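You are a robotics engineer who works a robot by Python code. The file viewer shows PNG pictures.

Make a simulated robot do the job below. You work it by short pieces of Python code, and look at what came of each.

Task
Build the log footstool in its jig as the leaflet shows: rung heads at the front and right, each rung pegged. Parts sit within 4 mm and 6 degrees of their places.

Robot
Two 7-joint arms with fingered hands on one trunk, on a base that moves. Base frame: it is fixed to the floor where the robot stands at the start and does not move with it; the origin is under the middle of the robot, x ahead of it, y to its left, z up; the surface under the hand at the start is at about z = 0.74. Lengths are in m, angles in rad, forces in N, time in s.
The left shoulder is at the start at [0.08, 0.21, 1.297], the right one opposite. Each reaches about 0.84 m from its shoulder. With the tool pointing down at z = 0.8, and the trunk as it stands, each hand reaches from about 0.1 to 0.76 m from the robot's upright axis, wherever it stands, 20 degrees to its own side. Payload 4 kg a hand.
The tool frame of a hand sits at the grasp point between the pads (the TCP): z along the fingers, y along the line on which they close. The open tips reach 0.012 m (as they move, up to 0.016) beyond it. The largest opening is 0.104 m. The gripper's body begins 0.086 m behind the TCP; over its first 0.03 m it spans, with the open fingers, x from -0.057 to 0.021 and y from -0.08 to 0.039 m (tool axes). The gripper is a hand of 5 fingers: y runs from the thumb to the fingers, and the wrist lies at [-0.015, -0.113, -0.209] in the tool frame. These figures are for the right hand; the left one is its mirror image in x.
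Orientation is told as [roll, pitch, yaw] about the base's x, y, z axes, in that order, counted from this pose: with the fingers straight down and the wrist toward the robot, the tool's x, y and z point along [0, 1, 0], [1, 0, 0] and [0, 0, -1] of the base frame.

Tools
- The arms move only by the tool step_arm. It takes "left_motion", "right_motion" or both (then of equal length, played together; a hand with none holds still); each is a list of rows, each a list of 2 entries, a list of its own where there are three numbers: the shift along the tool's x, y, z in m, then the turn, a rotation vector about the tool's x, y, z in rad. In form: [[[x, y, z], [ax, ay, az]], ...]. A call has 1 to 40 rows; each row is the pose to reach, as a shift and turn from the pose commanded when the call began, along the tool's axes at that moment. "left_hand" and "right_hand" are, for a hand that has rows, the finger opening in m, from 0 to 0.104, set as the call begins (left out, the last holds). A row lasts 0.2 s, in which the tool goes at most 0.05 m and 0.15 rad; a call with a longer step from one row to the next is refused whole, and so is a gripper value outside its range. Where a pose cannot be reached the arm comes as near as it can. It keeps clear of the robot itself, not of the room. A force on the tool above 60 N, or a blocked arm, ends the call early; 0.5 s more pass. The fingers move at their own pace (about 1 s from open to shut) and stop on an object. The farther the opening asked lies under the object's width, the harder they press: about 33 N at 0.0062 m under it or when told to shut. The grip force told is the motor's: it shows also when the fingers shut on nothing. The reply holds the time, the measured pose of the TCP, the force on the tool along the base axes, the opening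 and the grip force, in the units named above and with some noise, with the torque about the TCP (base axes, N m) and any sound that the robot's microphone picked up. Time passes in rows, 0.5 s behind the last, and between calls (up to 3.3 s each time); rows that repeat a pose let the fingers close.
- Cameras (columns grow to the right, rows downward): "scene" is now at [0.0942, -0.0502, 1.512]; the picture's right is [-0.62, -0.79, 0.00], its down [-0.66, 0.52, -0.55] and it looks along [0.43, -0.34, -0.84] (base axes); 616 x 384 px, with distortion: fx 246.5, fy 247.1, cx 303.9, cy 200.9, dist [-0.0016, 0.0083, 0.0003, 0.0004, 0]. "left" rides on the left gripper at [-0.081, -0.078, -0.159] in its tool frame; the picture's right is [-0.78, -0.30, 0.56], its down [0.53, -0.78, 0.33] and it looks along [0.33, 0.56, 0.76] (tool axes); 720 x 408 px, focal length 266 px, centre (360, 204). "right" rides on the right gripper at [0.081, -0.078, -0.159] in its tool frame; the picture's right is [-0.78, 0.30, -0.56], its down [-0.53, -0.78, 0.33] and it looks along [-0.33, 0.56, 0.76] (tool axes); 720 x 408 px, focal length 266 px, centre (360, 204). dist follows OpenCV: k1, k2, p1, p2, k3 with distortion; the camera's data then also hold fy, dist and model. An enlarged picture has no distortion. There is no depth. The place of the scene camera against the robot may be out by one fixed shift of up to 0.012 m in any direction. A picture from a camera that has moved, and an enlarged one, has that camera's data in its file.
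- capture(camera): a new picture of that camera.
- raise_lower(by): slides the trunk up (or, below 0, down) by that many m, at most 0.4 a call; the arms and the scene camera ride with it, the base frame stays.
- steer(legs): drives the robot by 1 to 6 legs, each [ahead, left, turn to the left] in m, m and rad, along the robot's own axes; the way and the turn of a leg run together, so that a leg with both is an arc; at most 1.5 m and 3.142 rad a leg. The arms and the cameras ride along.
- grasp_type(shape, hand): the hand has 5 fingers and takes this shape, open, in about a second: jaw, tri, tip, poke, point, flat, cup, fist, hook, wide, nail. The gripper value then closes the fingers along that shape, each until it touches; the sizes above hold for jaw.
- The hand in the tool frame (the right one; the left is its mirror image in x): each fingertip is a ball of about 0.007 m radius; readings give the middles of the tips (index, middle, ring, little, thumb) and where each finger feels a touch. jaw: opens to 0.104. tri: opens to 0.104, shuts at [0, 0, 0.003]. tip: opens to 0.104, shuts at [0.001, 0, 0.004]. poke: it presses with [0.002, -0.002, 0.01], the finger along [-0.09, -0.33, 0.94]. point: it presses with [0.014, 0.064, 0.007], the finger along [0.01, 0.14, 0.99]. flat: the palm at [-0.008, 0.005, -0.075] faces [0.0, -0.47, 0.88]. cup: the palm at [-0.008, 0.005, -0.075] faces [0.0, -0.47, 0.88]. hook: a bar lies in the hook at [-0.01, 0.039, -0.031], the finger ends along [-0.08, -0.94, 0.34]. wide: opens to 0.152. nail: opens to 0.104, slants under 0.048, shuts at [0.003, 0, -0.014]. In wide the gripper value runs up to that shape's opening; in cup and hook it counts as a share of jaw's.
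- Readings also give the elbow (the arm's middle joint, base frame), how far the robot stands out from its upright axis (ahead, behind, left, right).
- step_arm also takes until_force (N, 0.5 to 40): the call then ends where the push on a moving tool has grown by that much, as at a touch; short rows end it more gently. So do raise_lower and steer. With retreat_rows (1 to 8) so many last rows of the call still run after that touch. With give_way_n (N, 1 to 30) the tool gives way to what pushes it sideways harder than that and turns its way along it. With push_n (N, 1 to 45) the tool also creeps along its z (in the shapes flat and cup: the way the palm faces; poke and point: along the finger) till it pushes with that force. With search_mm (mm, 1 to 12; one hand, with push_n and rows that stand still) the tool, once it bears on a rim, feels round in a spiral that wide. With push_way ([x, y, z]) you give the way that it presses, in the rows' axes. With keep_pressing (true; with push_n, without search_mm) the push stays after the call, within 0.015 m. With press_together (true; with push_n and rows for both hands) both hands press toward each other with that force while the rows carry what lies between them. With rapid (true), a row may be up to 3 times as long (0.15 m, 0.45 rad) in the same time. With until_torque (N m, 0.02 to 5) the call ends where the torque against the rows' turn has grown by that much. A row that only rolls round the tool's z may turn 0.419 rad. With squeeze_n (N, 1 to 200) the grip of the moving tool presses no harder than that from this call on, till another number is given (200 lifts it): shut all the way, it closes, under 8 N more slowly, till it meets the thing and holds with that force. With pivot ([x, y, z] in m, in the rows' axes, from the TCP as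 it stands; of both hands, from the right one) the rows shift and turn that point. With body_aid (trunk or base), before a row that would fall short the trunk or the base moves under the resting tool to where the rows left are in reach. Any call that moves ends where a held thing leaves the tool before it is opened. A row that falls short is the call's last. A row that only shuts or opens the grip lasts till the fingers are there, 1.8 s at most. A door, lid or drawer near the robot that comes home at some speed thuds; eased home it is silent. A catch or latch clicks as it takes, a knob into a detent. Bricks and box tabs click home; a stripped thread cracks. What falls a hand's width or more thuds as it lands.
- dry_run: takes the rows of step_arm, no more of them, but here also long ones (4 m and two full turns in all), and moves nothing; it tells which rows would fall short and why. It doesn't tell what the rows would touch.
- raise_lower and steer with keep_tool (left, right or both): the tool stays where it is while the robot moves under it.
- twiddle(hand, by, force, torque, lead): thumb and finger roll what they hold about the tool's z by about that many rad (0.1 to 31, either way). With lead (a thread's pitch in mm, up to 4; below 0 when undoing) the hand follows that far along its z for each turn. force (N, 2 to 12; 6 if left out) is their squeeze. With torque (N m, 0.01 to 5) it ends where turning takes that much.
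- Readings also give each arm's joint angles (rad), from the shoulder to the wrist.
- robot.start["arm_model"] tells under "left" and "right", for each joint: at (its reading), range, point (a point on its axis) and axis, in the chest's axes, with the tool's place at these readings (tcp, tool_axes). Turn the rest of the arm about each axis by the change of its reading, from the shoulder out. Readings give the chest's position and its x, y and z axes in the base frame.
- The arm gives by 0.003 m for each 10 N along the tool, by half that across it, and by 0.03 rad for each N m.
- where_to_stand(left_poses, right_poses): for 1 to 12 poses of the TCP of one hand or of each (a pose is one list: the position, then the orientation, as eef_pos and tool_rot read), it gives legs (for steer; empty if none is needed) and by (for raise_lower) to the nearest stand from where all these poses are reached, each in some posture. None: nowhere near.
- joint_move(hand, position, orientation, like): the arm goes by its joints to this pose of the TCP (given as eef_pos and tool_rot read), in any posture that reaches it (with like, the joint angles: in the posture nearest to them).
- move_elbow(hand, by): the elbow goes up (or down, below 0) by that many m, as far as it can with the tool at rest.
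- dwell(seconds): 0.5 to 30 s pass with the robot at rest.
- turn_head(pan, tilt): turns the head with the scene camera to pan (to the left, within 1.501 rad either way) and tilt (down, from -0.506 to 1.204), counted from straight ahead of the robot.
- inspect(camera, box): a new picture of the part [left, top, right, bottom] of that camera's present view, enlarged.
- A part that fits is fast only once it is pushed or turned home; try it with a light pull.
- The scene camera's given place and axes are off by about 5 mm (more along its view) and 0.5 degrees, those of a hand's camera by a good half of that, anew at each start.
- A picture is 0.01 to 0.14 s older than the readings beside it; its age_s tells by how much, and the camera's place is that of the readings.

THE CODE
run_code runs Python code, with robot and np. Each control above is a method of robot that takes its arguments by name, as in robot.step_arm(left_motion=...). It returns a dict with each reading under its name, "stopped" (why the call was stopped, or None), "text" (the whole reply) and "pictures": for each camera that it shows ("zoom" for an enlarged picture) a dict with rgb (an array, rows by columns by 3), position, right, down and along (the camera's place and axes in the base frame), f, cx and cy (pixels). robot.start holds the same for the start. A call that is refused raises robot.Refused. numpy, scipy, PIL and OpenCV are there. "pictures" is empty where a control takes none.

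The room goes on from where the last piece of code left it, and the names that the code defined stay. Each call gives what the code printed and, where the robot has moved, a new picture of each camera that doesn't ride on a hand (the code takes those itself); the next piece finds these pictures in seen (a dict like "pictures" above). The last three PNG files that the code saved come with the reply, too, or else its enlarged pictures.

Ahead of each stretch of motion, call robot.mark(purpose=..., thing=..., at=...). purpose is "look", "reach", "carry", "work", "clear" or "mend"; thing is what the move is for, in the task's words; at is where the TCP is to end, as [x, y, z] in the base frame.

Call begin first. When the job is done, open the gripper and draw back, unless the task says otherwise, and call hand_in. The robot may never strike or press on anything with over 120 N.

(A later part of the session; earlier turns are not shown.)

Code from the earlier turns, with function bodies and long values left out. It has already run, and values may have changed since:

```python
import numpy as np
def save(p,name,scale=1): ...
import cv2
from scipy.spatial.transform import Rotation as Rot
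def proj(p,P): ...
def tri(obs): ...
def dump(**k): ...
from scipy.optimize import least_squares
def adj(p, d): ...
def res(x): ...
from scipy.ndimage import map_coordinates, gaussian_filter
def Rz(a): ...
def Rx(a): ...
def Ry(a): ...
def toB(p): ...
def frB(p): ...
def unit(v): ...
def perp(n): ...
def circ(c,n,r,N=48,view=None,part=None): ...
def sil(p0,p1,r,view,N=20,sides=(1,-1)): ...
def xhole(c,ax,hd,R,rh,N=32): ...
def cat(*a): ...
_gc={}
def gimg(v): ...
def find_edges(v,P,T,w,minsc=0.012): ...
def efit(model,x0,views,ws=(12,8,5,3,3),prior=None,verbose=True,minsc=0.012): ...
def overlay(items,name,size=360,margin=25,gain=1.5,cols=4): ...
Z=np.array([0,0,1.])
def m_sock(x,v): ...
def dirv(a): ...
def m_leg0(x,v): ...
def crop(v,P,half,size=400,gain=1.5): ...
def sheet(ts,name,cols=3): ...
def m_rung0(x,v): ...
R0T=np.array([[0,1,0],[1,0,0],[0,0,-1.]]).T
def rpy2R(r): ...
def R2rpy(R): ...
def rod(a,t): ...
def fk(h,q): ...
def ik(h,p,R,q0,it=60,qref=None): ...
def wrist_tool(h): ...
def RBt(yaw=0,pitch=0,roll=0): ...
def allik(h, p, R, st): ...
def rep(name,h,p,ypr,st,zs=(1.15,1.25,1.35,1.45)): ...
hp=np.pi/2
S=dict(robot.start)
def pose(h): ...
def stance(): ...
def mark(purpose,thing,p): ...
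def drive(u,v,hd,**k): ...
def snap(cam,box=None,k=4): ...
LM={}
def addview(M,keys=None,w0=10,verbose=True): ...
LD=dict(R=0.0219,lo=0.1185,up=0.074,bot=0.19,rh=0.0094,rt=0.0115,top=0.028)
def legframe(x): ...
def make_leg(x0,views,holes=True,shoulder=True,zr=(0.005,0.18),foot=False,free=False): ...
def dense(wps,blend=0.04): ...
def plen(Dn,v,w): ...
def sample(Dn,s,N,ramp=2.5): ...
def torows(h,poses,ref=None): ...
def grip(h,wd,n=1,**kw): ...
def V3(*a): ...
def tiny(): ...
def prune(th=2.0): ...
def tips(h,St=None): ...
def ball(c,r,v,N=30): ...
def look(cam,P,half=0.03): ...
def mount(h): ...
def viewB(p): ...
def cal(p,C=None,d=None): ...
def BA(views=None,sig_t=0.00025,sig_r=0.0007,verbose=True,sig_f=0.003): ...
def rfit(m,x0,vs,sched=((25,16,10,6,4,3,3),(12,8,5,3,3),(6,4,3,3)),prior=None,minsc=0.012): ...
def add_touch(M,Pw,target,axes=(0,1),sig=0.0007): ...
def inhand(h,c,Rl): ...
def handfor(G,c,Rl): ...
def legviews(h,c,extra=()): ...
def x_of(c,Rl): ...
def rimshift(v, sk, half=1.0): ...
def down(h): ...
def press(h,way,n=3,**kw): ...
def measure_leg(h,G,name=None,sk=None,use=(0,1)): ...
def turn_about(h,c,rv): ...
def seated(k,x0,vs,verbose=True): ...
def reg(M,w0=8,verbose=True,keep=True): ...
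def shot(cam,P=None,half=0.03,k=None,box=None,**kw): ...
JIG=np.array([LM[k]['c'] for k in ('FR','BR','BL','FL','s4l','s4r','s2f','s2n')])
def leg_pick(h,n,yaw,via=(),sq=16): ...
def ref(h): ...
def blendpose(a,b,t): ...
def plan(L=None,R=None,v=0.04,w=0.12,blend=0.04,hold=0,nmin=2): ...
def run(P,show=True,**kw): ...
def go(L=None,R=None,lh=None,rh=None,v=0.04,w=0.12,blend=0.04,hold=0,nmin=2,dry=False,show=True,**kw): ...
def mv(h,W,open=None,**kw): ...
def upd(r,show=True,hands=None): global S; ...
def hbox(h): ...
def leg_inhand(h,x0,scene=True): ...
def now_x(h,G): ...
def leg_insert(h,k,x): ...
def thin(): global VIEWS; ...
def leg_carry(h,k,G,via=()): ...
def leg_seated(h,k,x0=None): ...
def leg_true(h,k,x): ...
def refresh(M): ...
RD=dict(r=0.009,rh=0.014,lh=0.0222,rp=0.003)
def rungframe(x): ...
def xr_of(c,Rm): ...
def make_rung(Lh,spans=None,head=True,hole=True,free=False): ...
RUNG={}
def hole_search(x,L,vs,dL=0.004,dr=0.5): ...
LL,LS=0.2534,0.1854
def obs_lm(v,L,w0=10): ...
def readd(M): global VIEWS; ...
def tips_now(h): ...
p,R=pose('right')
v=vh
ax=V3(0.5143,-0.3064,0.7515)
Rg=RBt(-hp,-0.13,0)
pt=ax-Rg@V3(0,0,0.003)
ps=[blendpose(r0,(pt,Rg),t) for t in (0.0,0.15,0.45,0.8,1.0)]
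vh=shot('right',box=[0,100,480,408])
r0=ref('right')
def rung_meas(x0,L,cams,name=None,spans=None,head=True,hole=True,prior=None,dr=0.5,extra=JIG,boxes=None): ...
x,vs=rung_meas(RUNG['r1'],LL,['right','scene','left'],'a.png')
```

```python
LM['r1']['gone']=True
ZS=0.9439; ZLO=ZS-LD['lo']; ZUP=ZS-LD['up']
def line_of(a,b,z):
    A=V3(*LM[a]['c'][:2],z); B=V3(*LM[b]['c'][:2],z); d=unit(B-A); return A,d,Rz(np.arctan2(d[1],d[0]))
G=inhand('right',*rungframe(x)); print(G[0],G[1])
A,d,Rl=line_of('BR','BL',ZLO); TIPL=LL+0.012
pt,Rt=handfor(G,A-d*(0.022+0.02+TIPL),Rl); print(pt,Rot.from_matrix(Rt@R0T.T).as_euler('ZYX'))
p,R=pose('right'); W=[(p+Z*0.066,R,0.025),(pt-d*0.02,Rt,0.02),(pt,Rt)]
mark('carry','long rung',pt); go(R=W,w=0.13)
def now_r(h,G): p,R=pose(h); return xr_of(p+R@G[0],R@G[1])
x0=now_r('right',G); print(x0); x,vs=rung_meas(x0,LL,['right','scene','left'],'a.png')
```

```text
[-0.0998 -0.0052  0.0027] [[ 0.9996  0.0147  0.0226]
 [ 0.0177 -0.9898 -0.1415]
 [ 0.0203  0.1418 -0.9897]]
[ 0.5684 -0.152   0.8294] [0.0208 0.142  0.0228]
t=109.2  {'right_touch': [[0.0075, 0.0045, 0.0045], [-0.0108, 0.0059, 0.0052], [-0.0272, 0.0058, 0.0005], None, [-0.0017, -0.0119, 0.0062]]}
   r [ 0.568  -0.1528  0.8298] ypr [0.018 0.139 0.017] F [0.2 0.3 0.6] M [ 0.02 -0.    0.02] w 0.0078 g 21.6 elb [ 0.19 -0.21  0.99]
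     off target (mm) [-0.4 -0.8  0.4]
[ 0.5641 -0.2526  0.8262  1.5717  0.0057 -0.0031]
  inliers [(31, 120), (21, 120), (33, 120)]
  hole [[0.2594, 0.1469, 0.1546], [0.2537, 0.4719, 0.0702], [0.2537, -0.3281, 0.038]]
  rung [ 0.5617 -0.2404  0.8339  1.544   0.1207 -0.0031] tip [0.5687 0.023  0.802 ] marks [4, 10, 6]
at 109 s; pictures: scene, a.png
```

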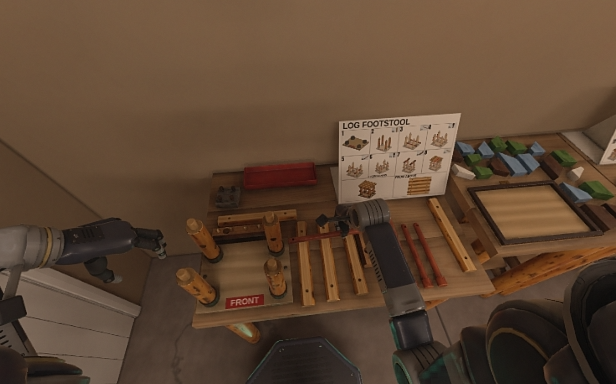

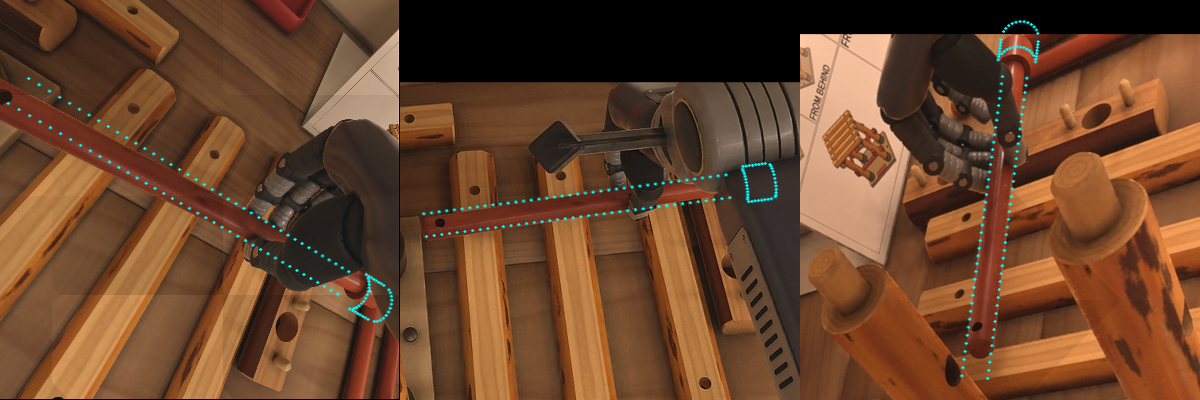

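```python
from scipy.optimize import minimize
def redimg(v,sig):
    k=('red',id(v['rgb']),sig)
    if k not in _gc:
        I=gaussian_filter(v['rgb'].astype(np.float32),(1,1,0)); R_,G_,B_=I[...,0],I[...,1],I[...,2]
        t=(G_-B_)/(R_-B_+4); sat=(R_-B_)/(R_+6)
        m=np.clip((0.36-t)/0.08,0,1)*np.clip((sat-0.33)/0.1,0,1)*np.clip((R_-45)/15,0,1)
        _gc[k]=(v['rgb'],gaussian_filter(m,sig))
    return _gc[k][1]
def red_init(x0,L,vs,spans=None,rng=(0.005,0.06)):
    ss=np.concatenate([np.arange(a,b,0.004) for a,b in (spans or [(0.005,L+0.006)])]); c0,R0=rungframe(x0); mid=ss.mean()
    def mk(y):
        Rm=R0@Rz(y[2])@Ry(y[3]); return xr_of(c0+R0@V3(mid,y[0],y[1])-Rm[:,0]*mid,Rm)
    def sc(y,sig):
        c,Rm=rungframe(mk(y)); d=Rm[:,0]; P=c+np.outer(ss,d); t=0
        for v in vs:
            e=v['position']-c; n=unit(np.cross(d,e)); G=redimg(v,sig)
            for o,w in ((0,1),(0.006,1),(-0.006,1),(0.012,-1),(-0.012,-1)):
                uv=proj(v,P+n*o); t+=w*map_coordinates(G,[uv[:,1]-.5,uv[:,0]-.5],order=1,mode='constant').mean()
        return -t+0.01*np.sum((np.array(y)/[rng[0],rng[0],rng[1],rng[1]])**2)
    y=np.zeros(4)
    for sig,st in ((14,1),(5,0.3),(2,0.1)):
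        sim=np.vstack([y,y+np.diag([rng[0],rng[0],rng[1],rng[1]])*st]); y=minimize(sc,y,args=(sig,),method='Nelder-Mead',options=dict(initial_simplex=sim,xatol=1e-4,fatol=1e-3,maxfev=250)).x
    return mk(y)
def rung_fit(x0,L,vs,name=None,spans=None,head=True,hole=True,dr=0.6,size=400):
    x=red_init(x0,L,vs,spans); m=make_rung(L,spans,head,False)
    x=rfit(m,x,vs,sched=((6,4,3,3),(3,3)),prior=[.003,.003,.003,.03,.03,1e-4])
    if hole:
        hs=[hole_search(x,L,[v],0.007,dr) for v in vs]; print('  hole',np.round(hs,4).tolist())
        good=[v for v,h in zip(vs,hs) if h[2]>0.2]
        if good:
            Lm,rl,_=hole_search(x,L,good,0.007,dr); c,Rm=rungframe(x); x=np.r_[c+Rm[:,0]*(Lm-L),x[3:5],rl]
            m=make_rung(L,spans,head,True); x=rfit(m,x,vs,sched=((5,3,3),(3,3)),prior=[.003,.003,.003,.03,.03,.1])
    c,Rm=rungframe(x); print('  rung',x,'tip',c+Rm[:,0]*(L+0.012))
    if name: overlay([(v,m(x,v)[0]) for v in vs],name,size=size,margin=30)
    return x
def rung_views(x0,L,cams,extra=JIG):
    c,Rm=rungframe(x0); P=np.array([c-Rm[:,0]*0.023,c+Rm[:,0]*0.1,c+Rm[:,0]*(L+0.012)])
    vs=[shot(cam,np.vstack([P,extra]) if cam!='right' else None,box=None if cam!='right' else [0,40,480,408],verbose=False) for cam in cams]
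    print('  marks',[len(v['M']['obs']) for v in vs]); return vs
x=rung_fit(x0,LL,vs,'a.png'); print(A,d)
```

```text
inliers [(27, 120), (49, 120), (48, 120)]
  hole [[0.2518, -0.1277, 0.6602], [0.2506, -0.0777, 0.5105], [0.2488, -0.0777, 0.5383]]
  inliers [(32, 148), (75, 148), (58, 148)]
  rung [ 0.5686 -0.2536  0.8282  1.6323 -0.0012 -0.0892] tip [0.5522 0.0113 0.8285]
[0.5637 0.0556 0.8252] [-0.0029  1.      0.    ]
at 109 s; pictures: a.png
```

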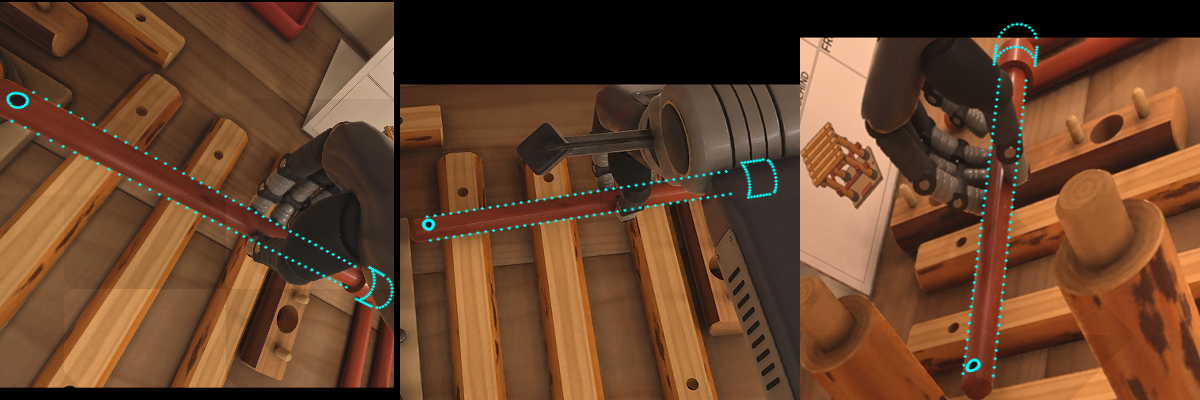

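```python
def hole_px(x,L,v):
    Lm,rl,s=hole_search(x,L,[v],0.007,0.6); c,Rm=rungframe(np.r_[x[:5],x[5]*0+rl]); return proj(v,c+Rm[:,0]*Lm+Rm[:,2]*0.0087),s
ob=[(v,*hole_px(x,LL,v)[0]) for v in vs]; print(tri(ob)); print([tri([ob[i],ob[j]]) for i,j in ((0,1),(0,2),(1,2))])
m=make_rung(LL); c,Rm=rungframe(x)
def ovcrop(v,P,c,half,size=400,gain=1.6):
    im=crop(v,c,half,size,gain); uv0=proj(v,c); k=size/(2*half*v['f']/((np.asarray(c)-v['position'])@v['along']))
    for q in (proj(v,P)-uv0)*k+size/2-0.5:
        if -5<q[0]<size+5 and -5<q[1]<size+5: cv2.circle(im,(int(round(q[0]*16)),int(round(q[1]*16))),16,(0,255,255),-1,cv2.LINE_AA,4)
    return im
sheet([ovcrop(v,m(x,v)[0],c+Rm[:,0]*s,0.035,330) for s in (0.235,0.13) for v in vs],'a.png')
```

```text
(array([ 0.5517, -0.0006,  0.838 ]), array([0.    , 0.0001, 0.0001]))
[(array([ 0.5518, -0.0006,  0.8379]), array([0., 0.])), (array([ 0.5517, -0.0007,  0.838 ]), array([0., 0.])), (array([ 0.5517, -0.0005,  0.8382]), array([0., 0.]))]
at 109 s; pictures: a.png
```

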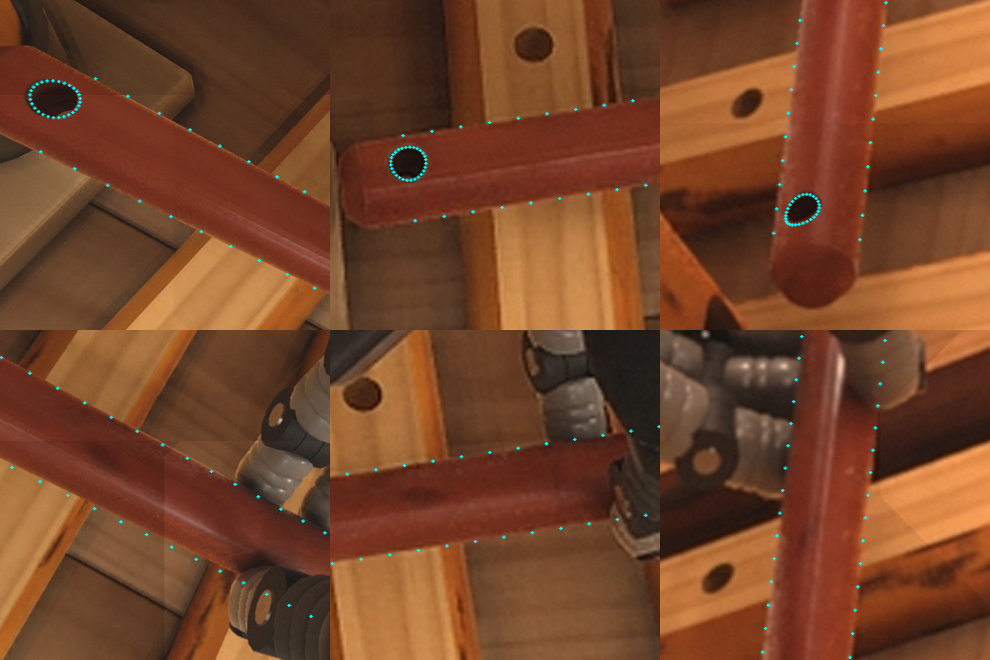

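```python
def touch_centre(h):
    T=S.get(h+'_touch')
    if not T or T[4] is None or (T[0] is None and T[1] is None): return None
    f=np.mean([t for t in T[:2] if t is not None],0); return (f+np.array(T[4]))/2
def rung_fit(x0,L,vs,name=None,spans=None,head=True,hole=True,dr=0.6,size=360,h='right',anchor=None):
    x=red_init(x0,L,vs,spans); starts=[x]; Hp=None
    if hole:
        hp_=[(v,*hole_px(x,L,v)) for v in vs]; ob=[(v,*u) for v,u,s in hp_ if s>0.25]; print('  hole scores',[round(s,2) for v,u,s in hp_])
        if len(ob)>=2:
            Hp,rr=tri(ob); print('  hole',Hp,rr)
            if rr.max()>0.0008: Hp=None
        rl=hole_search(x,L,[o[0] for o in ob],0.007,dr)[1] if ob else x0[5]; x[5]=rl
        if Hp is not None:
            c,Rm=rungframe(x); tipax=Hp-Rm[:,2]*0.0087; tc=touch_centre(h) if anchor is None else None; p,R=pose(h)
            q=anchor if anchor is not None else (p+R@tc if tc is not None else c); d=unit(tipax-q)
            starts.append(np.r_[tipax-d*L,np.arctan2(d[1],d[0]),-np.arcsin(d[2]),rl])
        hole=len(ob)>0
    m=make_rung(L,spans,head,hole); best=None
    for s_ in starts[::-1]:
        for ws in ((10,6,4,3,3),(5,3,3)):
            y=efit(m,s_,vs,ws=ws,prior=[.004,.004,.004,.04,.04,.15 if hole else 1e-4],verbose=False); ns=[]
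            for v in vs:
                P,T=m(y,v); e,n,ok=find_edges(v,P,T,3); ns.append(int((ok&(np.abs(((proj(v,P)-e)*n).sum(1))<0.8)).sum()))
            if best is None or sum(ns)>best[0]: best=(sum(ns),y,ns,len(P))
    x=best[1]; c,Rm=rungframe(x); print('  rung',x,'tip',c+Rm[:,0]*(L+0.012),'inliers',best[2],'of',best[3])
    if name: overlay([(v,m(x,v)[0]) for v in vs],name,size=size,margin=30)
    return x
x=rung_fit(x0,LL,vs); c,Rm=rungframe(x); G=inhand('right',c,Rm); print(G[0]+G[1][:,0]*0.1,G[1],touch_centre('right'))
sheet([ovcrop(v,m(x,v)[0],c+Rm[:,0]*s,0.03,300) for s in (0.14,) for v in vs],'a.png')
```

```text
hole scores [np.float64(0.67), np.float64(0.51), np.float64(0.54)]
  hole [ 0.5518 -0.0006  0.8379] [0.0001 0.0001 0.0002]
  rung [ 0.5724 -0.2526  0.8206  1.6493 -0.0347 -0.1003] tip [0.5516 0.0119 0.8298] inliers [59, 79, 81] of 148
[-0.0002 -0.0026  0.0061] [[ 0.9979 -0.0607 -0.024 ]
 [-0.0647 -0.9699 -0.2346]
 [-0.009   0.2357 -0.9718]] [-0.0017 -0.0034  0.0055]
at 109 s; pictures: a.png
```

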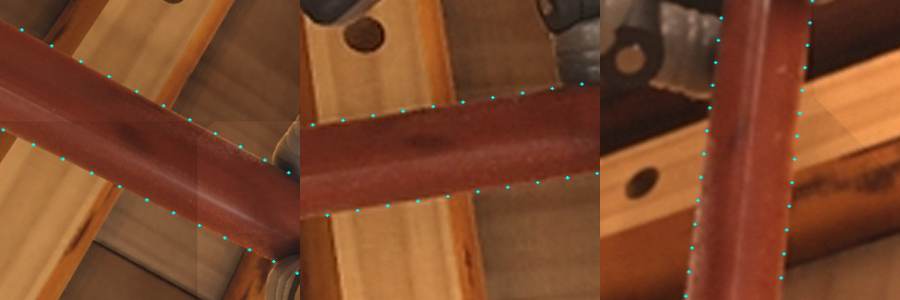

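```python
print(S['right_fingertips'])
ROLL=-0.11
pt,Rt=handfor(G,A-d*(0.022+0.007+TIPL),Rl@Rx(ROLL)); print(pt,Rot.from_matrix(Rt@R0T.T).as_euler('ZYX'))
mark('carry','long rung',pt); go(R=[(pt,Rt)],v=0.015,w=0.05); print(S['right_fingertips'])
x0=now_r('right',G); print(x0); vs=rung_views(x0,LL,['right','scene','left']); x=rung_fit(x0,LL,vs,'a.png')
def line_err(x,L,A,d):
    c,Rm=rungframe(x); tip=c+Rm[:,0]*(L+0.012); Rl=Rz(np.arctan2(d[1],d[0])); e=Rl.T@(tip-A); a=Rl.T@Rm[:,0]
    print('  tip along %.1f side %.1f up %.1f mm; slope side %.4f up %.4f; roll %.3f'%(e[0]*1000,e[1]*1000,e[2]*1000,a[1],a[2],x[5])); return e,a
line_err(x,LL,A,d); G=inhand('right',*rungframe(x)); print(G[0]+G[1][:,0]*0.1,G[1][:,0])
```

```text
[[0.0075, 0.0091, 0.0031], [-0.0113, 0.0105, 0.0032], [-0.0272, 0.011, 0.0002], [-0.0421, 0.0066, -0.0119], [-0.0023, -0.0164, 0.0032]]
[ 0.5677 -0.1387  0.8309] [-0.0624  0.1271 -0.0173]
t=110.4  {'right_touch': [[0.0066, 0.0057, 0.0046], [-0.0111, 0.0059, 0.0052], [-0.027, 0.0045, 0.0018], None, [-0.0011, -0.0112, 0.0055]]}
   r [ 0.5683 -0.1384  0.8291] ypr [-0.056  0.129 -0.017] F [0.2 1.6 0.1] M [-0.01 -0.01 -0.02] w 0.0082 g 22.1 elb [ 0.19 -0.21  1.  ]
     off target (mm) [ 0.6  0.3 -1.8]
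[[0.0068, 0.0103, 0.004], [-0.0113, 0.0105, 0.0032], [-0.0268, 0.0104, 0.0002], [-0.0421, 0.0066, -0.0119], [-0.0016, -0.0162, 0.0033]]
[ 0.5658 -0.2385  0.8233  1.58   -0.0004 -0.1081]
  marks [3, 10, 7]
  hole scores [np.float64(0.63), np.float64(0.48), np.float64(0.22)]
  hole [0.5725 0.0151 0.8282] [0. 0.]
  rung [ 0.5593 -0.2387  0.8262  1.5201  0.0162 -0.0914] tip [0.5728 0.0263 0.8219] inliers [55, 71, 69] of 148
  tip along -29.4 side -9.0 up -3.3 mm; slope side -0.0535 up -0.0162; roll -0.091
[-0.0006 -0.0033  0.005 ] [ 1.     -0.0032 -0.0002]
at 110 s; pictures: scene, a.png
```

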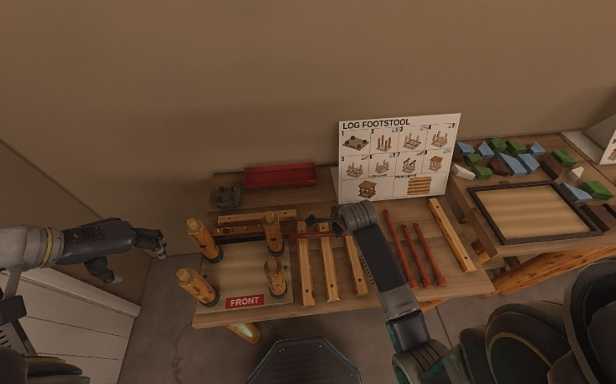

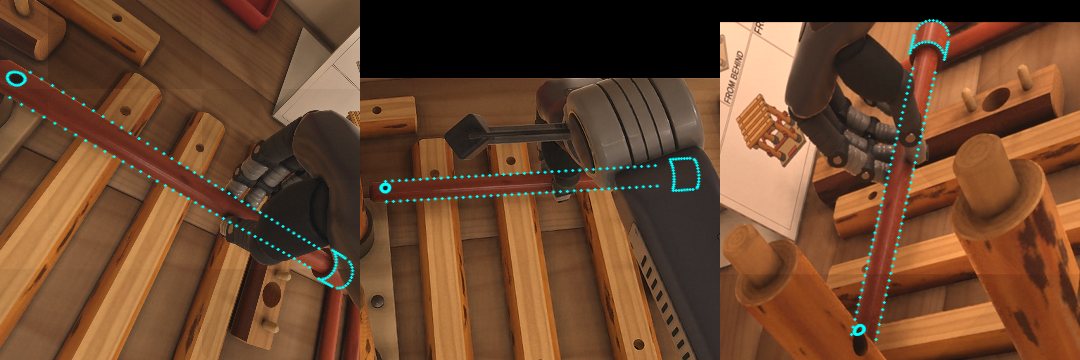

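```python
pt,Rt=handfor(G,A-d*(0.022+0.005+TIPL),Rl@Rx(-0.1)); print(pt,Rot.from_matrix(Rt@R0T.T).as_euler('ZYX'))
mark('carry','long rung',pt); go(R=[(pt,Rt)],v=0.01,w=0.02); print(S['right_fingertips'])
x0=now_r('right',G); line_err(x0,LL,A,d); vs=rung_views(x0,LL,['right','scene','left']); x=rung_fit(x0,LL,vs)
line_err(x,LL,A,d); G=inhand('right',*rungframe(x)); print(G[0]+G[1][:,0]*0.1,G[1][:,0]); tiny()
```

```text
[ 0.5681 -0.1361  0.8298] [-0.0004  0.1205 -0.0006]
t=111.9  {'right_touch': [[0.0052, 0.0065, 0.0054], [-0.0106, 0.0054, 0.0033], [-0.0267, 0.0042, 0.0011], None, [-0.0002, -0.0113, 0.0052]]}
   r [ 0.5664 -0.1361  0.8298] ypr [-0.     0.122  0.004] F [ 0.5  0.  -0.2] M [-0.   -0.02  0.  ] w 0.0086 g 21.5 elb [ 0.19 -0.21  1.  ]
     off target (mm) [-1.7  0.   0. ]
[[0.0054, 0.0102, 0.0039], [-0.0108, 0.0102, 0.0033], [-0.0275, 0.0096, -0.0009], [-0.0421, 0.0066, -0.0119], [0.0, -0.016, 0.0032]]
  tip along -27.0 side 1.7 up 0.8 mm; slope side -0.0002 up 0.0046; roll -0.098
  marks [3, 9, 6]
  hole scores [np.float64(0.65), np.float64(0.43), np.float64(0.22)]
  hole [0.5734 0.0182 0.8267] [0. 0.]
  rung [ 0.5585 -0.2356  0.8267  1.5133  0.0241 -0.1034] tip [0.5738 0.0292 0.8203] inliers [65, 57, 75] of 148
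  tip along -26.4 side -10.0 up -4.9 mm; slope side -0.0604 up -0.0241; roll -0.103
[ 0.0003 -0.0014  0.0058] [0.998  0.06   0.0209]
at 112 s; pictures: scene, t.png
```

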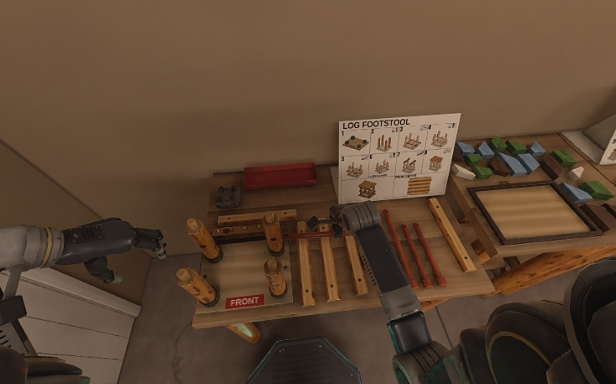

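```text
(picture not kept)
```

```python
def dwell(s,h='right'): 
    r=upd(robot.dwell(seconds=s),True,[h]); print('   tips',S[h+'_fingertips']); return r
for i in range(2):
    dwell(1.0)
    x0=now_r('right',G); vs=rung_views(x0,LL,['right','scene','left']); x=rung_fit(x0,LL,vs)
    line_err(x,LL,A,d); G=inhand('right',*rungframe(x)); print(G[0]+G[1][:,0]*0.1,G[1][:,0])
tiny()
```

```text
t=112.9  {'right_mean force': [-0.3, -0.02, -0.47], 'right_touch': [[0.0049, 0.0079, 0.005], [-0.011, 0.0049, 0.0035], [-0.0268, 0.0027, 0.0006], None, [0.0006, -0.0109, 0.0049]]}
   r [ 0.5664 -0.1362  0.8298] ypr [0.001 0.121 0.004] F [0.2 0.5 0. ] M [ 0.01 -0.01  0.03] w 0.0086 g 22.4 elb [ 0.19 -0.21  1.  ]
   tips [[0.0054, 0.0102, 0.0039], [-0.0108, 0.0102, 0.0033], [-0.0275, 0.0096, -0.0009], [-0.0421, 0.0066, -0.0119], [0.0, -0.016, 0.0032]]
  marks [3, 10, 7]
  hole scores [np.float64(0.63), np.float64(0.45), np.float64(0.32)]
  hole [0.579  0.0199 0.8169] [0.0015 0.0023 0.0017]
  rung [ 0.5547 -0.2349  0.8313  1.4838  0.0538 -0.1362] tip [0.5777 0.0291 0.8171] inliers [44, 69, 50] of 148
  tip along -26.6 side -13.9 up -8.1 mm; slope side -0.0896 up -0.0538; roll -0.136
[ 0.0008 -0.0026  0.0042] [0.9945 0.0936 0.0468]
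t=113.9  {'right_mean force': [-0.02, 0.29, -0.4], 'right_touch': [[0.0043, 0.0063, 0.0049], [-0.0106, 0.0048, 0.0038], [-0.027, 0.0032, 0.0015], None, [0.0002, -0.0113, 0.0054]]}
   r [ 0.5664 -0.1362  0.8298] ypr [0.001 0.121 0.004] F [-0.7 -0.  -0.4] M [ 0.01 -0.03 -0.01] w 0.0086 g 21.8 elb [ 0.19 -0.21  1.  ]
   tips [[0.0054, 0.0102, 0.0039], [-0.0108, 0.0102, 0.0033], [-0.0275, 0.0096, -0.0009], [-0.0421, 0.0066, -0.0119], [0.0, -0.016, 0.0032]]
  marks [3, 10, 7]
  hole scores [np.float64(0.63), np.float64(0.44), np.float64(0.28)]
  hole [0.5787 0.0197 0.8178] [0.0014 0.0022 0.0016]
  rung [ 0.5537 -0.2346  0.8323  1.4782  0.0587 -0.1724] tip [0.5782 0.0292 0.8167] inliers [52, 71, 59] of 148
  tip along -26.5 side -14.4 up -8.5 mm; slope side -0.0952 up -0.0587; roll -0.172
[ 0.001  -0.003   0.0038] [0.9937 0.0997 0.051 ]
at 114 s; pictures: scene, t.png
```

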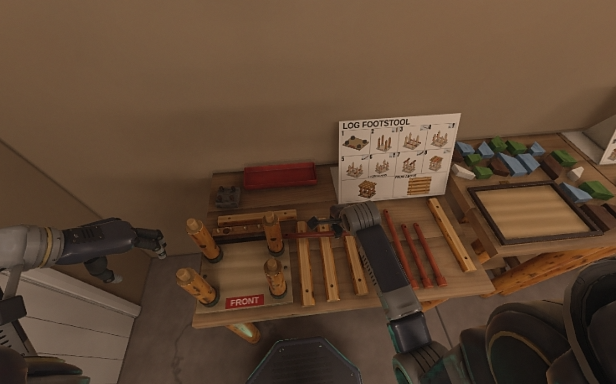

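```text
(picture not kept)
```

```python
x=rung_fit(x,LL,vs[:2]); x=efit(make_rung(LL,[(0.012,0.2)],hole=False),x,vs,ws=(4,3),prior=[.0005,.0005,.0005,.01,.01,1e-4]); line_err(x,LL,A,d); 
x=rung_fit(x,LL,vs[:2],'a.png'); line_err(x,LL,A,d)
G=inhand('right',*rungframe(x)); print(G[0]+G[1][:,0]*0.1,G[1][:,0])
```

```text
hole scores [np.float64(0.62), np.float64(0.44)]
  hole [0.5757 0.0179 0.8259] [0.0002 0.0002]
  rung [ 0.5552 -0.2351  0.8309  1.4887  0.0485 -0.1021] tip [0.5769 0.0291 0.818 ] inliers [58, 73] of 148
  fit n [48, 60, 59] of [102, 102, 102] med 0.51 sd [0.0001 0.0003 0.0002 0.001  0.0023 0.0001]
  tip along -26.7 side -13.1 up -6.6 mm; slope side -0.0847 up -0.0457; roll -0.102
  hole scores [np.float64(0.6), np.float64(0.44)]
  hole [0.5758 0.0179 0.8259] [0.0002 0.0002]
  rung [ 0.5545 -0.2349  0.8316  1.4839  0.0525 -0.1504] tip [0.5775 0.0292 0.8177] inliers [45, 70] of 148
  tip along -26.5 side -13.7 up -7.5 mm; slope side -0.0895 up -0.0525; roll -0.150
[ 0.0008 -0.0028  0.0038] [0.9946 0.0934 0.0455]
at 114 s; pictures: a.png
```

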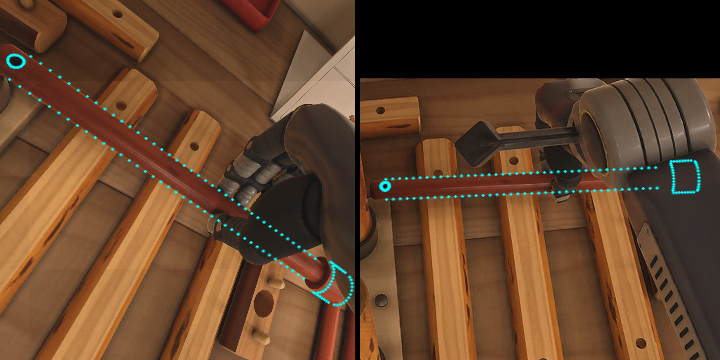

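```python
def rung_refine(x,L,vs,holev,Hp=None,spans=None,head=True,anchor=None,verbose=True):
    # silhouettes give only the middle line (thickness free per view); the hole point and the grip give the depth
    ms=[make_rung(L,spans,head,False,free=True)]; x=np.array(x[:6]); rr=np.full(len(vs),RD['r']); m=ms[0]
    ext=lambda y,i: np.r_[y[:6],L,y[6+i],RD['rh'],RD['lh'],RD['rp']]
    y=np.r_[x,rr]; y0=y.copy()
    for w in (8,5,3,3):
        E=[find_edges(v,*m(ext(y,i),v),w) for i,v in enumerate(vs)]
        def rs(y):
            r=[(((proj(v,m(ext(y,i),v)[0])-e[0])*e[1]).sum(1))[e[2]]*0.5 for i,(v,e) in enumerate(zip(vs,E))]; c,Rm=rungframe(y)
            for v,u in holev: r.append((proj(v,c+Rm[:,0]*L+Rm[:,2]*0.0086)-u)*2)
            r.append((y[6:]-RD['r'])/0.0002); r.append((y[:6]-y0[:6])/[.005,.005,.005,.05,.05,.2])
            if anchor is not None: q=anchor[0]-c; r.append((q-(q@Rm[:,0])*Rm[:,0])/anchor[1])
            return np.concatenate(r)
        s=least_squares(rs,y,loss='cauchy',f_scale=max(0.7,w/5),x_scale=0.001); y=s.x
    c,Rm=rungframe(y)
    if verbose: print('  refined',y[:6],'r',y[6:],'hole res',[np.round(proj(v,c+Rm[:,0]*L+Rm[:,2]*0.0086)-u,1).tolist() for v,u in holev])
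    return y[:6]
def rung_fit2(x0,L,vs,name=None,spans=None,head=True,h='right',anchor=None,size=360):
    x=red_init(x0,L,vs,spans); hp_=[(v,*hole_px(x,L,v)) for v in vs]; hv=[(v,u) for v,u,s in hp_ if s>0.33]
    if len(hv)==3 and tri([(v,*u) for v,u in hv])[1].max()>0.0006: hv=[(v,u) for v,u,s in sorted(hp_,key=lambda t:-t[2])[:2]]
    print('  hole scores',[round(float(s),2) for v,u,s in hp_],tri([(v,*u) for v,u in hv]) if len(hv)>1 else '')
    if hv: x[5]=hole_search(x,L,[v for v,u in hv],0.007,0.6)[1]
    tc=touch_centre(h); p,R=pose(h)
    if anchor is None and tc is not None: anchor=(p+R@tc,0.0012)
    if len(hv)>1:
        Hp=tri([(v,*u) for v,u in hv])[0]; c,Rm=rungframe(x); tipax=Hp-Rm[:,2]*0.0086; d=unit(tipax-(anchor[0] if anchor is not None else c)); x=np.r_[tipax-d*L,np.arctan2(d[1],d[0]),-np.arcsin(d[2]),x[5]]
    x=rung_refine(x,L,vs,hv,spans=spans,head=head,anchor=anchor)
    if name: m=make_rung(L,spans,head,True); overlay([(v,m(x,v)[0]) for v in vs],name,size=size,margin=30)
    return x
x=rung_fit2(x,LL,vs); line_err(x,LL,A,d); G=inhand('right',*rungframe(x))
pt,Rt=handfor(G,A-d*(0.022+0.004+TIPL),Rl@Rx(x[5])); print(pt,Rot.from_matrix(Rt@R0T.T).as_euler('ZYX'))
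mark('carry','long rung',pt); go(R=[(pt,Rt)],v=0.01,w=0.04)
x0=now_r('right',G); line_err(x0,LL,A,d); vs=rung_views(x0,LL,['right','scene','left']); x=rung_fit2(x0,LL,vs)
line_err(x,LL,A,d); G=inhand('right',*rungframe(x)); print(G[0]+G[1][:,0]*0.1,G[1][:,0]); tiny()
```

```text
hole scores [0.64, 0.44, 0.29] (array([0.5754, 0.0177, 0.8266]), array([0.0001, 0.0001]))
  refined [ 0.5557 -0.2359  0.8293  1.4916  0.0375 -0.1319] r [0.0088 0.0087 0.0089] hole res [[-0.0, 0.0], [1.2, -0.0]]
  tip along -27.2 side -12.9 up -5.9 mm; slope side -0.0819 up -0.0375; roll -0.132
[ 0.5671 -0.1357  0.8295] [0.0876 0.1179 0.0417]
t=115.3  {'right_touch': [[0.0043, 0.0071, 0.0044], [-0.0111, 0.0052, 0.0042], [-0.0265, 0.0029, 0.0009], None, [-0.0012, -0.0114, 0.0053]]}
   r [ 0.5664 -0.136   0.8302] ypr [0.086 0.12  0.042] F [ 1.1 -0.1 -0.2] M [-0.    0.01  0.  ] w 0.0087 g 21.4 elb [ 0.19 -0.2   1.  ]
     off target (mm) [-0.6 -0.3  0.7]
  tip along -26.3 side 0.4 up 0.8 mm; slope side -0.0016 up 0.0002; roll -0.130
  marks [4, 9, 8]
  hole scores [0.64, 0.47, 0.16] (array([0.5664, 0.0179, 0.8312]), array([0.0002, 0.0002]))
  refined [ 0.5628 -0.2361  0.8249  1.5549  0.0048 -0.1234] r [0.0088 0.0089 0.0089] hole res [[-0.0, -0.1], [1.0, 0.3]]
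  tip along -26.4 side -3.3 up -1.6 mm; slope side -0.0188 up -0.0048; roll -0.123
[-0.0002 -0.0013  0.006 ] [0.9942 0.1016 0.0344]
at 115 s; pictures: scene, t.png
```

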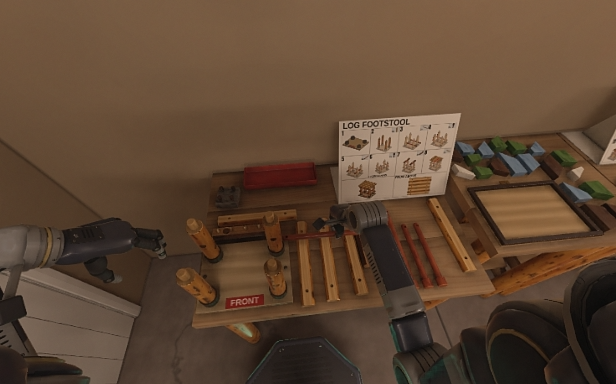

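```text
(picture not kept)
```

```python
def slide_rows(h,G,A,d,Rl,L,s0,s1,fine=0.012,align=3,dz=0.0,step=0.005):
    # tip goes from s0 to s1 along the line (from A); first rows bring it onto the line
    p,R=pose(h); r0=ref(h); pa,Rt=handfor(G,A+d*(s0-L-0.012)+Z*dz,Rl)
    D=r0[1]@R.T; pa=pa+(r0[0]-p); Rt=D@Rt
    ps=[blendpose(r0,(pa,Rt),t) for t in ([0.4,0.85,1.0] if align==3 else [0.6,1.0] if align==2 else [1.0])]
    s=s0
    while s<s1-1e-6:
        s=min(s1,s+(0.0025 if s<s0+fine else step)); ps.append((pa+d*(s-s0),Rt))
    return ps
ps=slide_rows('right',G,A,d,Rl@Rx(x[5]),LL,-0.0255,0.10,dz=0.0005); print(len(ps),ps[-1][0])
mark('work','long rung',ps[-1][0]); run({'right':ps},until_force=6)
x0=now_r('right',G); line_err(x0,LL,A,d); vs=rung_views(x0,LL,['right','scene','left']); sheet([crop(v,A-d*0.01,0.06,400) for v in vs],'a.png')
```

```text
31 [ 0.5662 -0.0095  0.8312]
t=117.7 STOPPED: stopped in row 10 (right hand): the force on the tool changed by as much as was asked; the commanded pose now lies on the row's line, as far along as the tool got {'right_touch': [[0.0056, 0.0052, 0.0034], [-0.0114, 0.0053, 0.0039], [-0.0281, 0.0041, 0.0007], None, [-0.0021, -0.0121, 0.0048]], 'stopped in row 10 (right hand)': "the force on the tool changed by as much as was asked; the commanded pose now lies on the row's line, as far along as the tool got"}
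   r [ 0.5691 -0.1263  0.8312] ypr [0.101 0.114 0.038] F [ 0.8 -3.1 -1. ] M [-0.03 -0.03 -0.02] w 0.0086 g 22.1 elb [ 0.19 -0.21  1.  ]
     off target (mm) [   2.9 -116.8    0. ]
  tip along -16.7 side -3.4 up -1.2 mm; slope side -0.0034 up -0.0082; roll -0.130
  marks [4, 9, 7]
at 118 s; pictures: scene, a.png
```

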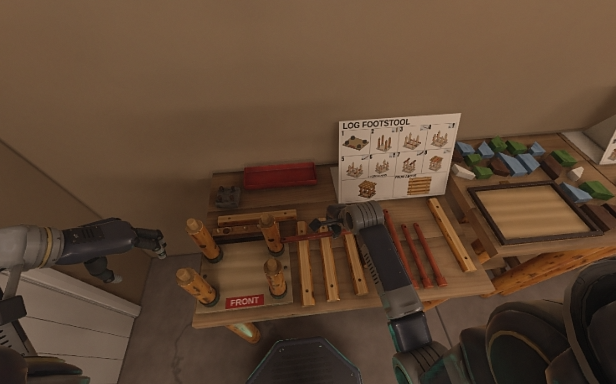

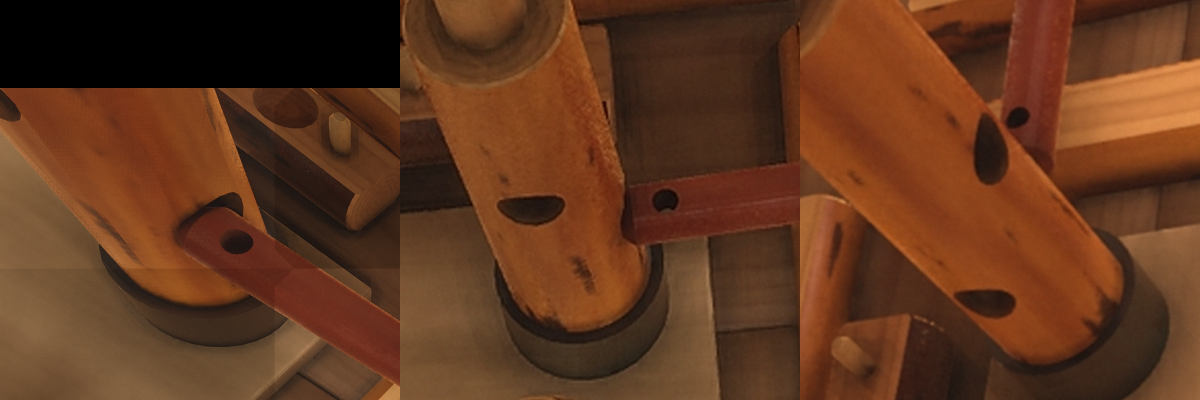

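```python
x=rung_fit2(x0,LL,vs); line_err(x,LL,A,d); G=inhand('right',*rungframe(x)); print(G[0]+G[1][:,0]*0.1,G[1][:,0],S['right_fingertips'])
xl,ml=seated('BR',[0,0,0.9439,0,0,0.01],vs[1:]); c,Rg_=legframe(xl); hc=c-Rg_[:,2]*LD['lo']; print(hc-A)
Ph=xhole(hc,Rg_[:,2],-Rg_[:,1],0.022,0.0093)[0]; c,Rm=rungframe(x); m=make_rung(LL); Pt=circ(c+Rm[:,0]*(LL+0.0105),Rm[:,0],0.009,30)[0]
sheet([ovcrop(v,np.vstack([Ph,Pt,m(x,v)[0]]),A-d*0.02,0.03,400) for v in vs],'a.png')
```

```text
hole scores [0.63, 0.42, 0.51] (array([0.5564, 0.0258, 0.8354]), array([0.0001, 0.0001, 0.0001]))
  refined [ 0.571  -0.2271  0.8246  1.6247 -0.0089 -0.1243] r [0.0089 0.0089 0.0089] hole res [[0.0, -0.1], [0.3, 0.3], [0.1, 0.0]]
  tip along -17.7 side 7.0 up 1.7 mm; slope side 0.0510 up 0.0089; roll -0.124
[-0.0008 -0.0028  0.0061] [0.9987 0.0457 0.0238] [[0.0048, 0.0098, 0.0038], [-0.0108, 0.0102, 0.0033], [-0.0274, 0.0102, 0.0003], [-0.0421, 0.0066, -0.0119], [-0.0005, -0.0162, 0.0031]]
  inliers [(115, 144), (143, 176)]
  seated BR [ 0.5595  0.0658  0.9443 -0.0583 -0.0246 -0.0432] shift [ 0.0001 -0.0001]
[-0.0013  0.0032  0.0006]
at 118 s; pictures: a.png
```

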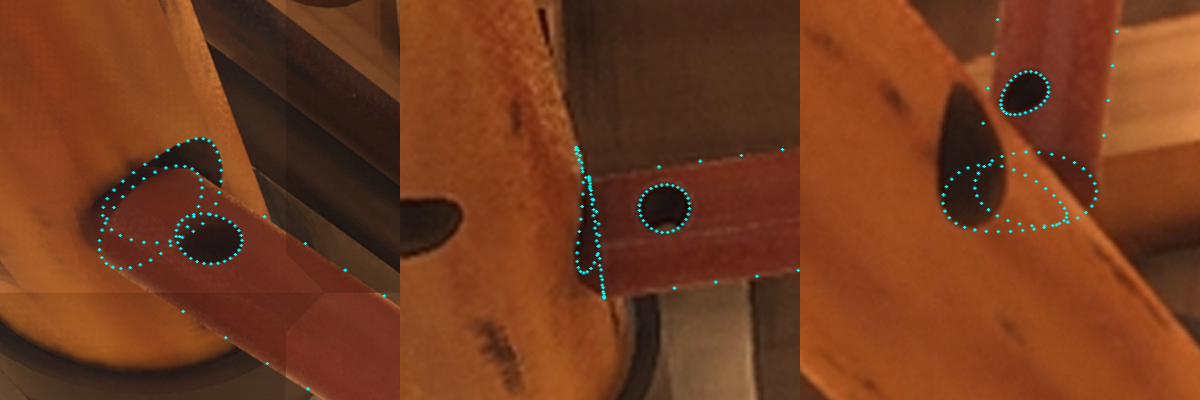

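```python
LOG=[]
def track(L,A,d,cams=('right','scene','left'),name=None,**k):
    global G,x,vs
    x0=now_r('right',G); vs=rung_views(x0,L,cams); x=rung_fit2(x0,L,vs,name,**k); e,a=line_err(x,L,A,d); G=inhand('right',*rungframe(x))
    LOG.append((S['time_s'],G[1][1,0],G[1][2,0])); print('  in hand: yaw %.3f pitch %.3f at'%LOG[-1][1:],G[0]-G[1][:,0]*(G[0]@G[1][:,0]),'g',S['right_grasp_force'],'w',S['right_gripper_width']); return e,a
r0=ref('right'); pt=r0[0]-d*0.0085+V3(0.001,0,-0.001)
mark('mend','long rung',pt); go(R=[(pt,Rz(-0.04)@r0[1])],v=0.01,w=0.04,squeeze_n=10); track(LL,A,d)
dwell(0.7); track(LL,A,d); tiny()
```

```text
t=118.7  {'right_touch': [[0.0059, 0.0054, 0.0045], [-0.0102, 0.0053, 0.0036], [-0.0288, 0.004, 0.0012], None, [-0.0003, -0.0123, 0.0042]]}
   r [ 0.5702 -0.1337  0.8308] ypr [0.062 0.115 0.041] F [ 0.  -0.1  0.1] M [-0.   -0.02  0.04] w 0.0097 g 10.6 elb [ 0.19 -0.21  1.  ]
     off target (mm) [0.  1.1 0.6]
  marks [4, 10, 7]
  hole scores [0.63, 0.47, 0.18] (array([0.5666, 0.0195, 0.8359]), array([0., 0.]))
  refined [ 0.5656 -0.2338  0.8226  1.5647 -0.02   -0.0878] r [0.0089 0.0089 0.009 ] hole res [[-0.0, -0.0], [0.3, 0.0]]
  tip along -24.1 side -3.4 up 2.7 mm; slope side -0.0089 up 0.0200; roll -0.088
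  in hand: yaw 0.065 pitch 0.013 at [ 0.0001 -0.0032  0.0066] g 10.6 w 0.0097
t=119.4  {'right_mean force': [0.05, 0.33, 0.1], 'right_touch': [[0.0057, 0.0067, 0.0042], [-0.0112, 0.0049, 0.0035], [-0.0273, 0.0033, 0.001], None, [-0.0003, -0.0118, 0.0051]]}
   r [ 0.5697 -0.134   0.8308] ypr [0.065 0.116 0.045] F [ 0.9 -0.3 -0.6] M [ 0.02 -0.    0.  ] w 0.0094 g 9.9 elb [ 0.19 -0.21  1.  ]
   tips [[0.0058, 0.0104, 0.0044], [-0.0121, 0.0104, 0.0028], [-0.0267, 0.0091, 0.0001], [-0.0421, 0.0066, -0.0119], [0.0002, -0.0169, 0.0045]]
  marks [4, 10, 7]
  hole scores [0.62, 0.43, 0.17] (array([0.5654, 0.0192, 0.8344]), array([0., 0.]))
  refined [ 0.5651 -0.2341  0.823   1.5656 -0.0116 -0.1219] r [0.0089 0.0088 0.009 ] hole res [[-0.0, 0.0], [0.1, -0.0]]
  tip along -24.4 side -2.6 up 0.9 mm; slope side -0.0080 up 0.0116; roll -0.122
  in hand: yaw 0.068 pitch 0.025 at [ 0.     -0.0033  0.0071] g 9.9 w 0.0094
at 119 s; pictures: scene, t.png
```

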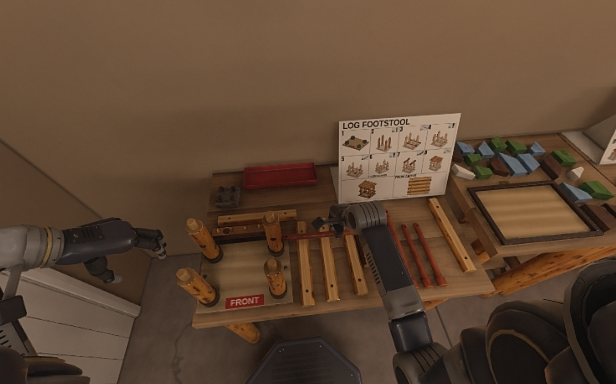

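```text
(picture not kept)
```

```python
xl,ml=seated('BR',[0,0,0.9439,0,0,-0.02],vs[1:]); c,Rg_=legframe(xl); hc=c-Rg_[:,2]*LD['lo']; entry=hc-Rg_[:,1]*0.022; print('entry',(entry-A)*1000)
A2=entry+d*0.022; A2[2]=(A2[2]+ZLO)/2
ps=slide_rows('right',G,A2,d,Rl@Rx(x[5]),LL,-0.0245,-0.008,dz=0.0008,align=2); print(len(ps),ps[-1][0])
mark('work','long rung',ps[-1][0]); run({'right':ps},until_force=5)
track(LL,A,d); sheet([crop(v,A-d*0.015,0.04,300) for v in vs],'a.png')
```

```text
inliers [(121, 144), (154, 176)]
  seated BR [ 0.5637  0.0556  0.9435 -0.001  -0.0015 -0.0454] shift [ 0.0003 -0.0002]
entry [ -0.8278 -22.1296  -0.367 ]
8 [ 0.5679 -0.118   0.8321]
t=121.6  {'right_touch': [[0.006, 0.0056, 0.0045], [-0.0107, 0.0043, 0.0048], [-0.0272, 0.0025, 0.0026], None, [-0.0005, -0.012, 0.0056]]}
   r [ 0.565  -0.1172  0.8312] ypr [0.071 0.119 0.035] F [0.1 0.1 0.1] M [-0.04 -0.01 -0.01] w 0.0095 g 10.0 elb [ 0.19 -0.21  1.  ]
     off target (mm) [-2.9  0.7 -0.9]
  marks [5, 9, 7]
  hole scores [0.17, 0.13, 0.25] 
  refined [ 0.5597 -0.218   0.8297  1.5555  0.0184 -0.1195] r [0.009  0.0089 0.0089] hole res []
  tip along -8.3 side 0.0 up -0.3 mm; slope side -0.0182 up -0.0184; roll -0.120
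  in hand: yaw 0.088 pitch 0.043 at [ 0.0001 -0.0034  0.0038] g 10.0 w 0.0095
at 122 s; pictures: scene, a.png
```

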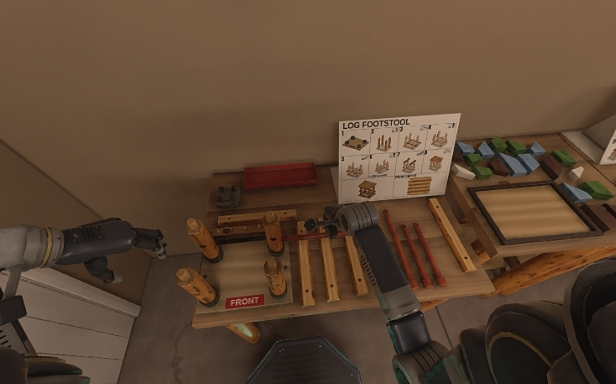

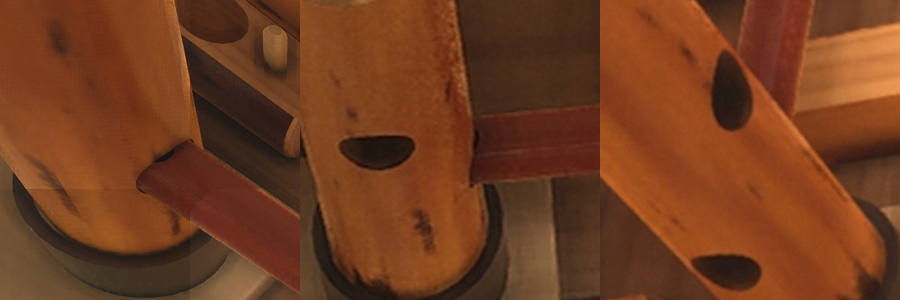

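```python
def push_rows(h,gp,A,d,s1,step=0.005,nal=4,dz=0.0):
    # gp: the grip point on the rung's axis; bring it onto the line while going on to s1 (its place along the line)
    r0=ref(h); s0=(gp-A)@d; e=A+d*s0+Z*dz-gp; n=int(np.ceil((s1-s0)/step))
    return [(r0[0]+d*(s1-s0)*(i+1)/n+e*min(1,(i+1)/nal),r0[1]) for i in range(n)]
p,R=pose('right'); gp=p+R@V3(0,-0.0034,0.0052); print(gp)
ps=push_rows('right',gp,A,d,-0.062); mark('work','long rung',ps[-1][0]); run({'right':ps},until_force=6)
track(LL,A,d,name='a.png')
```

```text
[ 0.561  -0.1173  0.8264]
t=126.7  {'right_touch': [[0.0063, 0.0062, 0.0048], [-0.0109, 0.0049, 0.0043], [-0.0274, 0.0032, 0.0007], None, [-0.001, -0.0116, 0.0049]]}
   r [ 0.5691 -0.006   0.8296] ypr [0.071 0.119 0.035] F [-0.6 -0.5 -0.8] M [ 0.02 -0.02  0.02] w 0.0095 g 10.2 elb [ 0.23 -0.2   1.  ]
     off target (mm) [-0.3  0.6 -0.8]
  marks [0, 5, 5]
  hole scores [0.72, 0.51, 0.57] (array([0.5628, 0.1465, 0.8335]), array([0.0006, 0.0004, 0.0003]))
  refined [ 0.566  -0.1069  0.8236  1.5775 -0.0048 -0.1935] r [0.0089 0.0087 0.0088] hole res [[0.1, 6.4], [-0.4, 0.1], [-0.0, 0.1]]
  tip along 102.9 side -0.8 up -0.3 mm; slope side 0.0038 up 0.0048; roll -0.193
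  in hand: yaw 0.063 pitch 0.023 at [ 0.0001 -0.0031  0.0059] g 10.2 w 0.0095
at 127 s; pictures: scene, a.png
```

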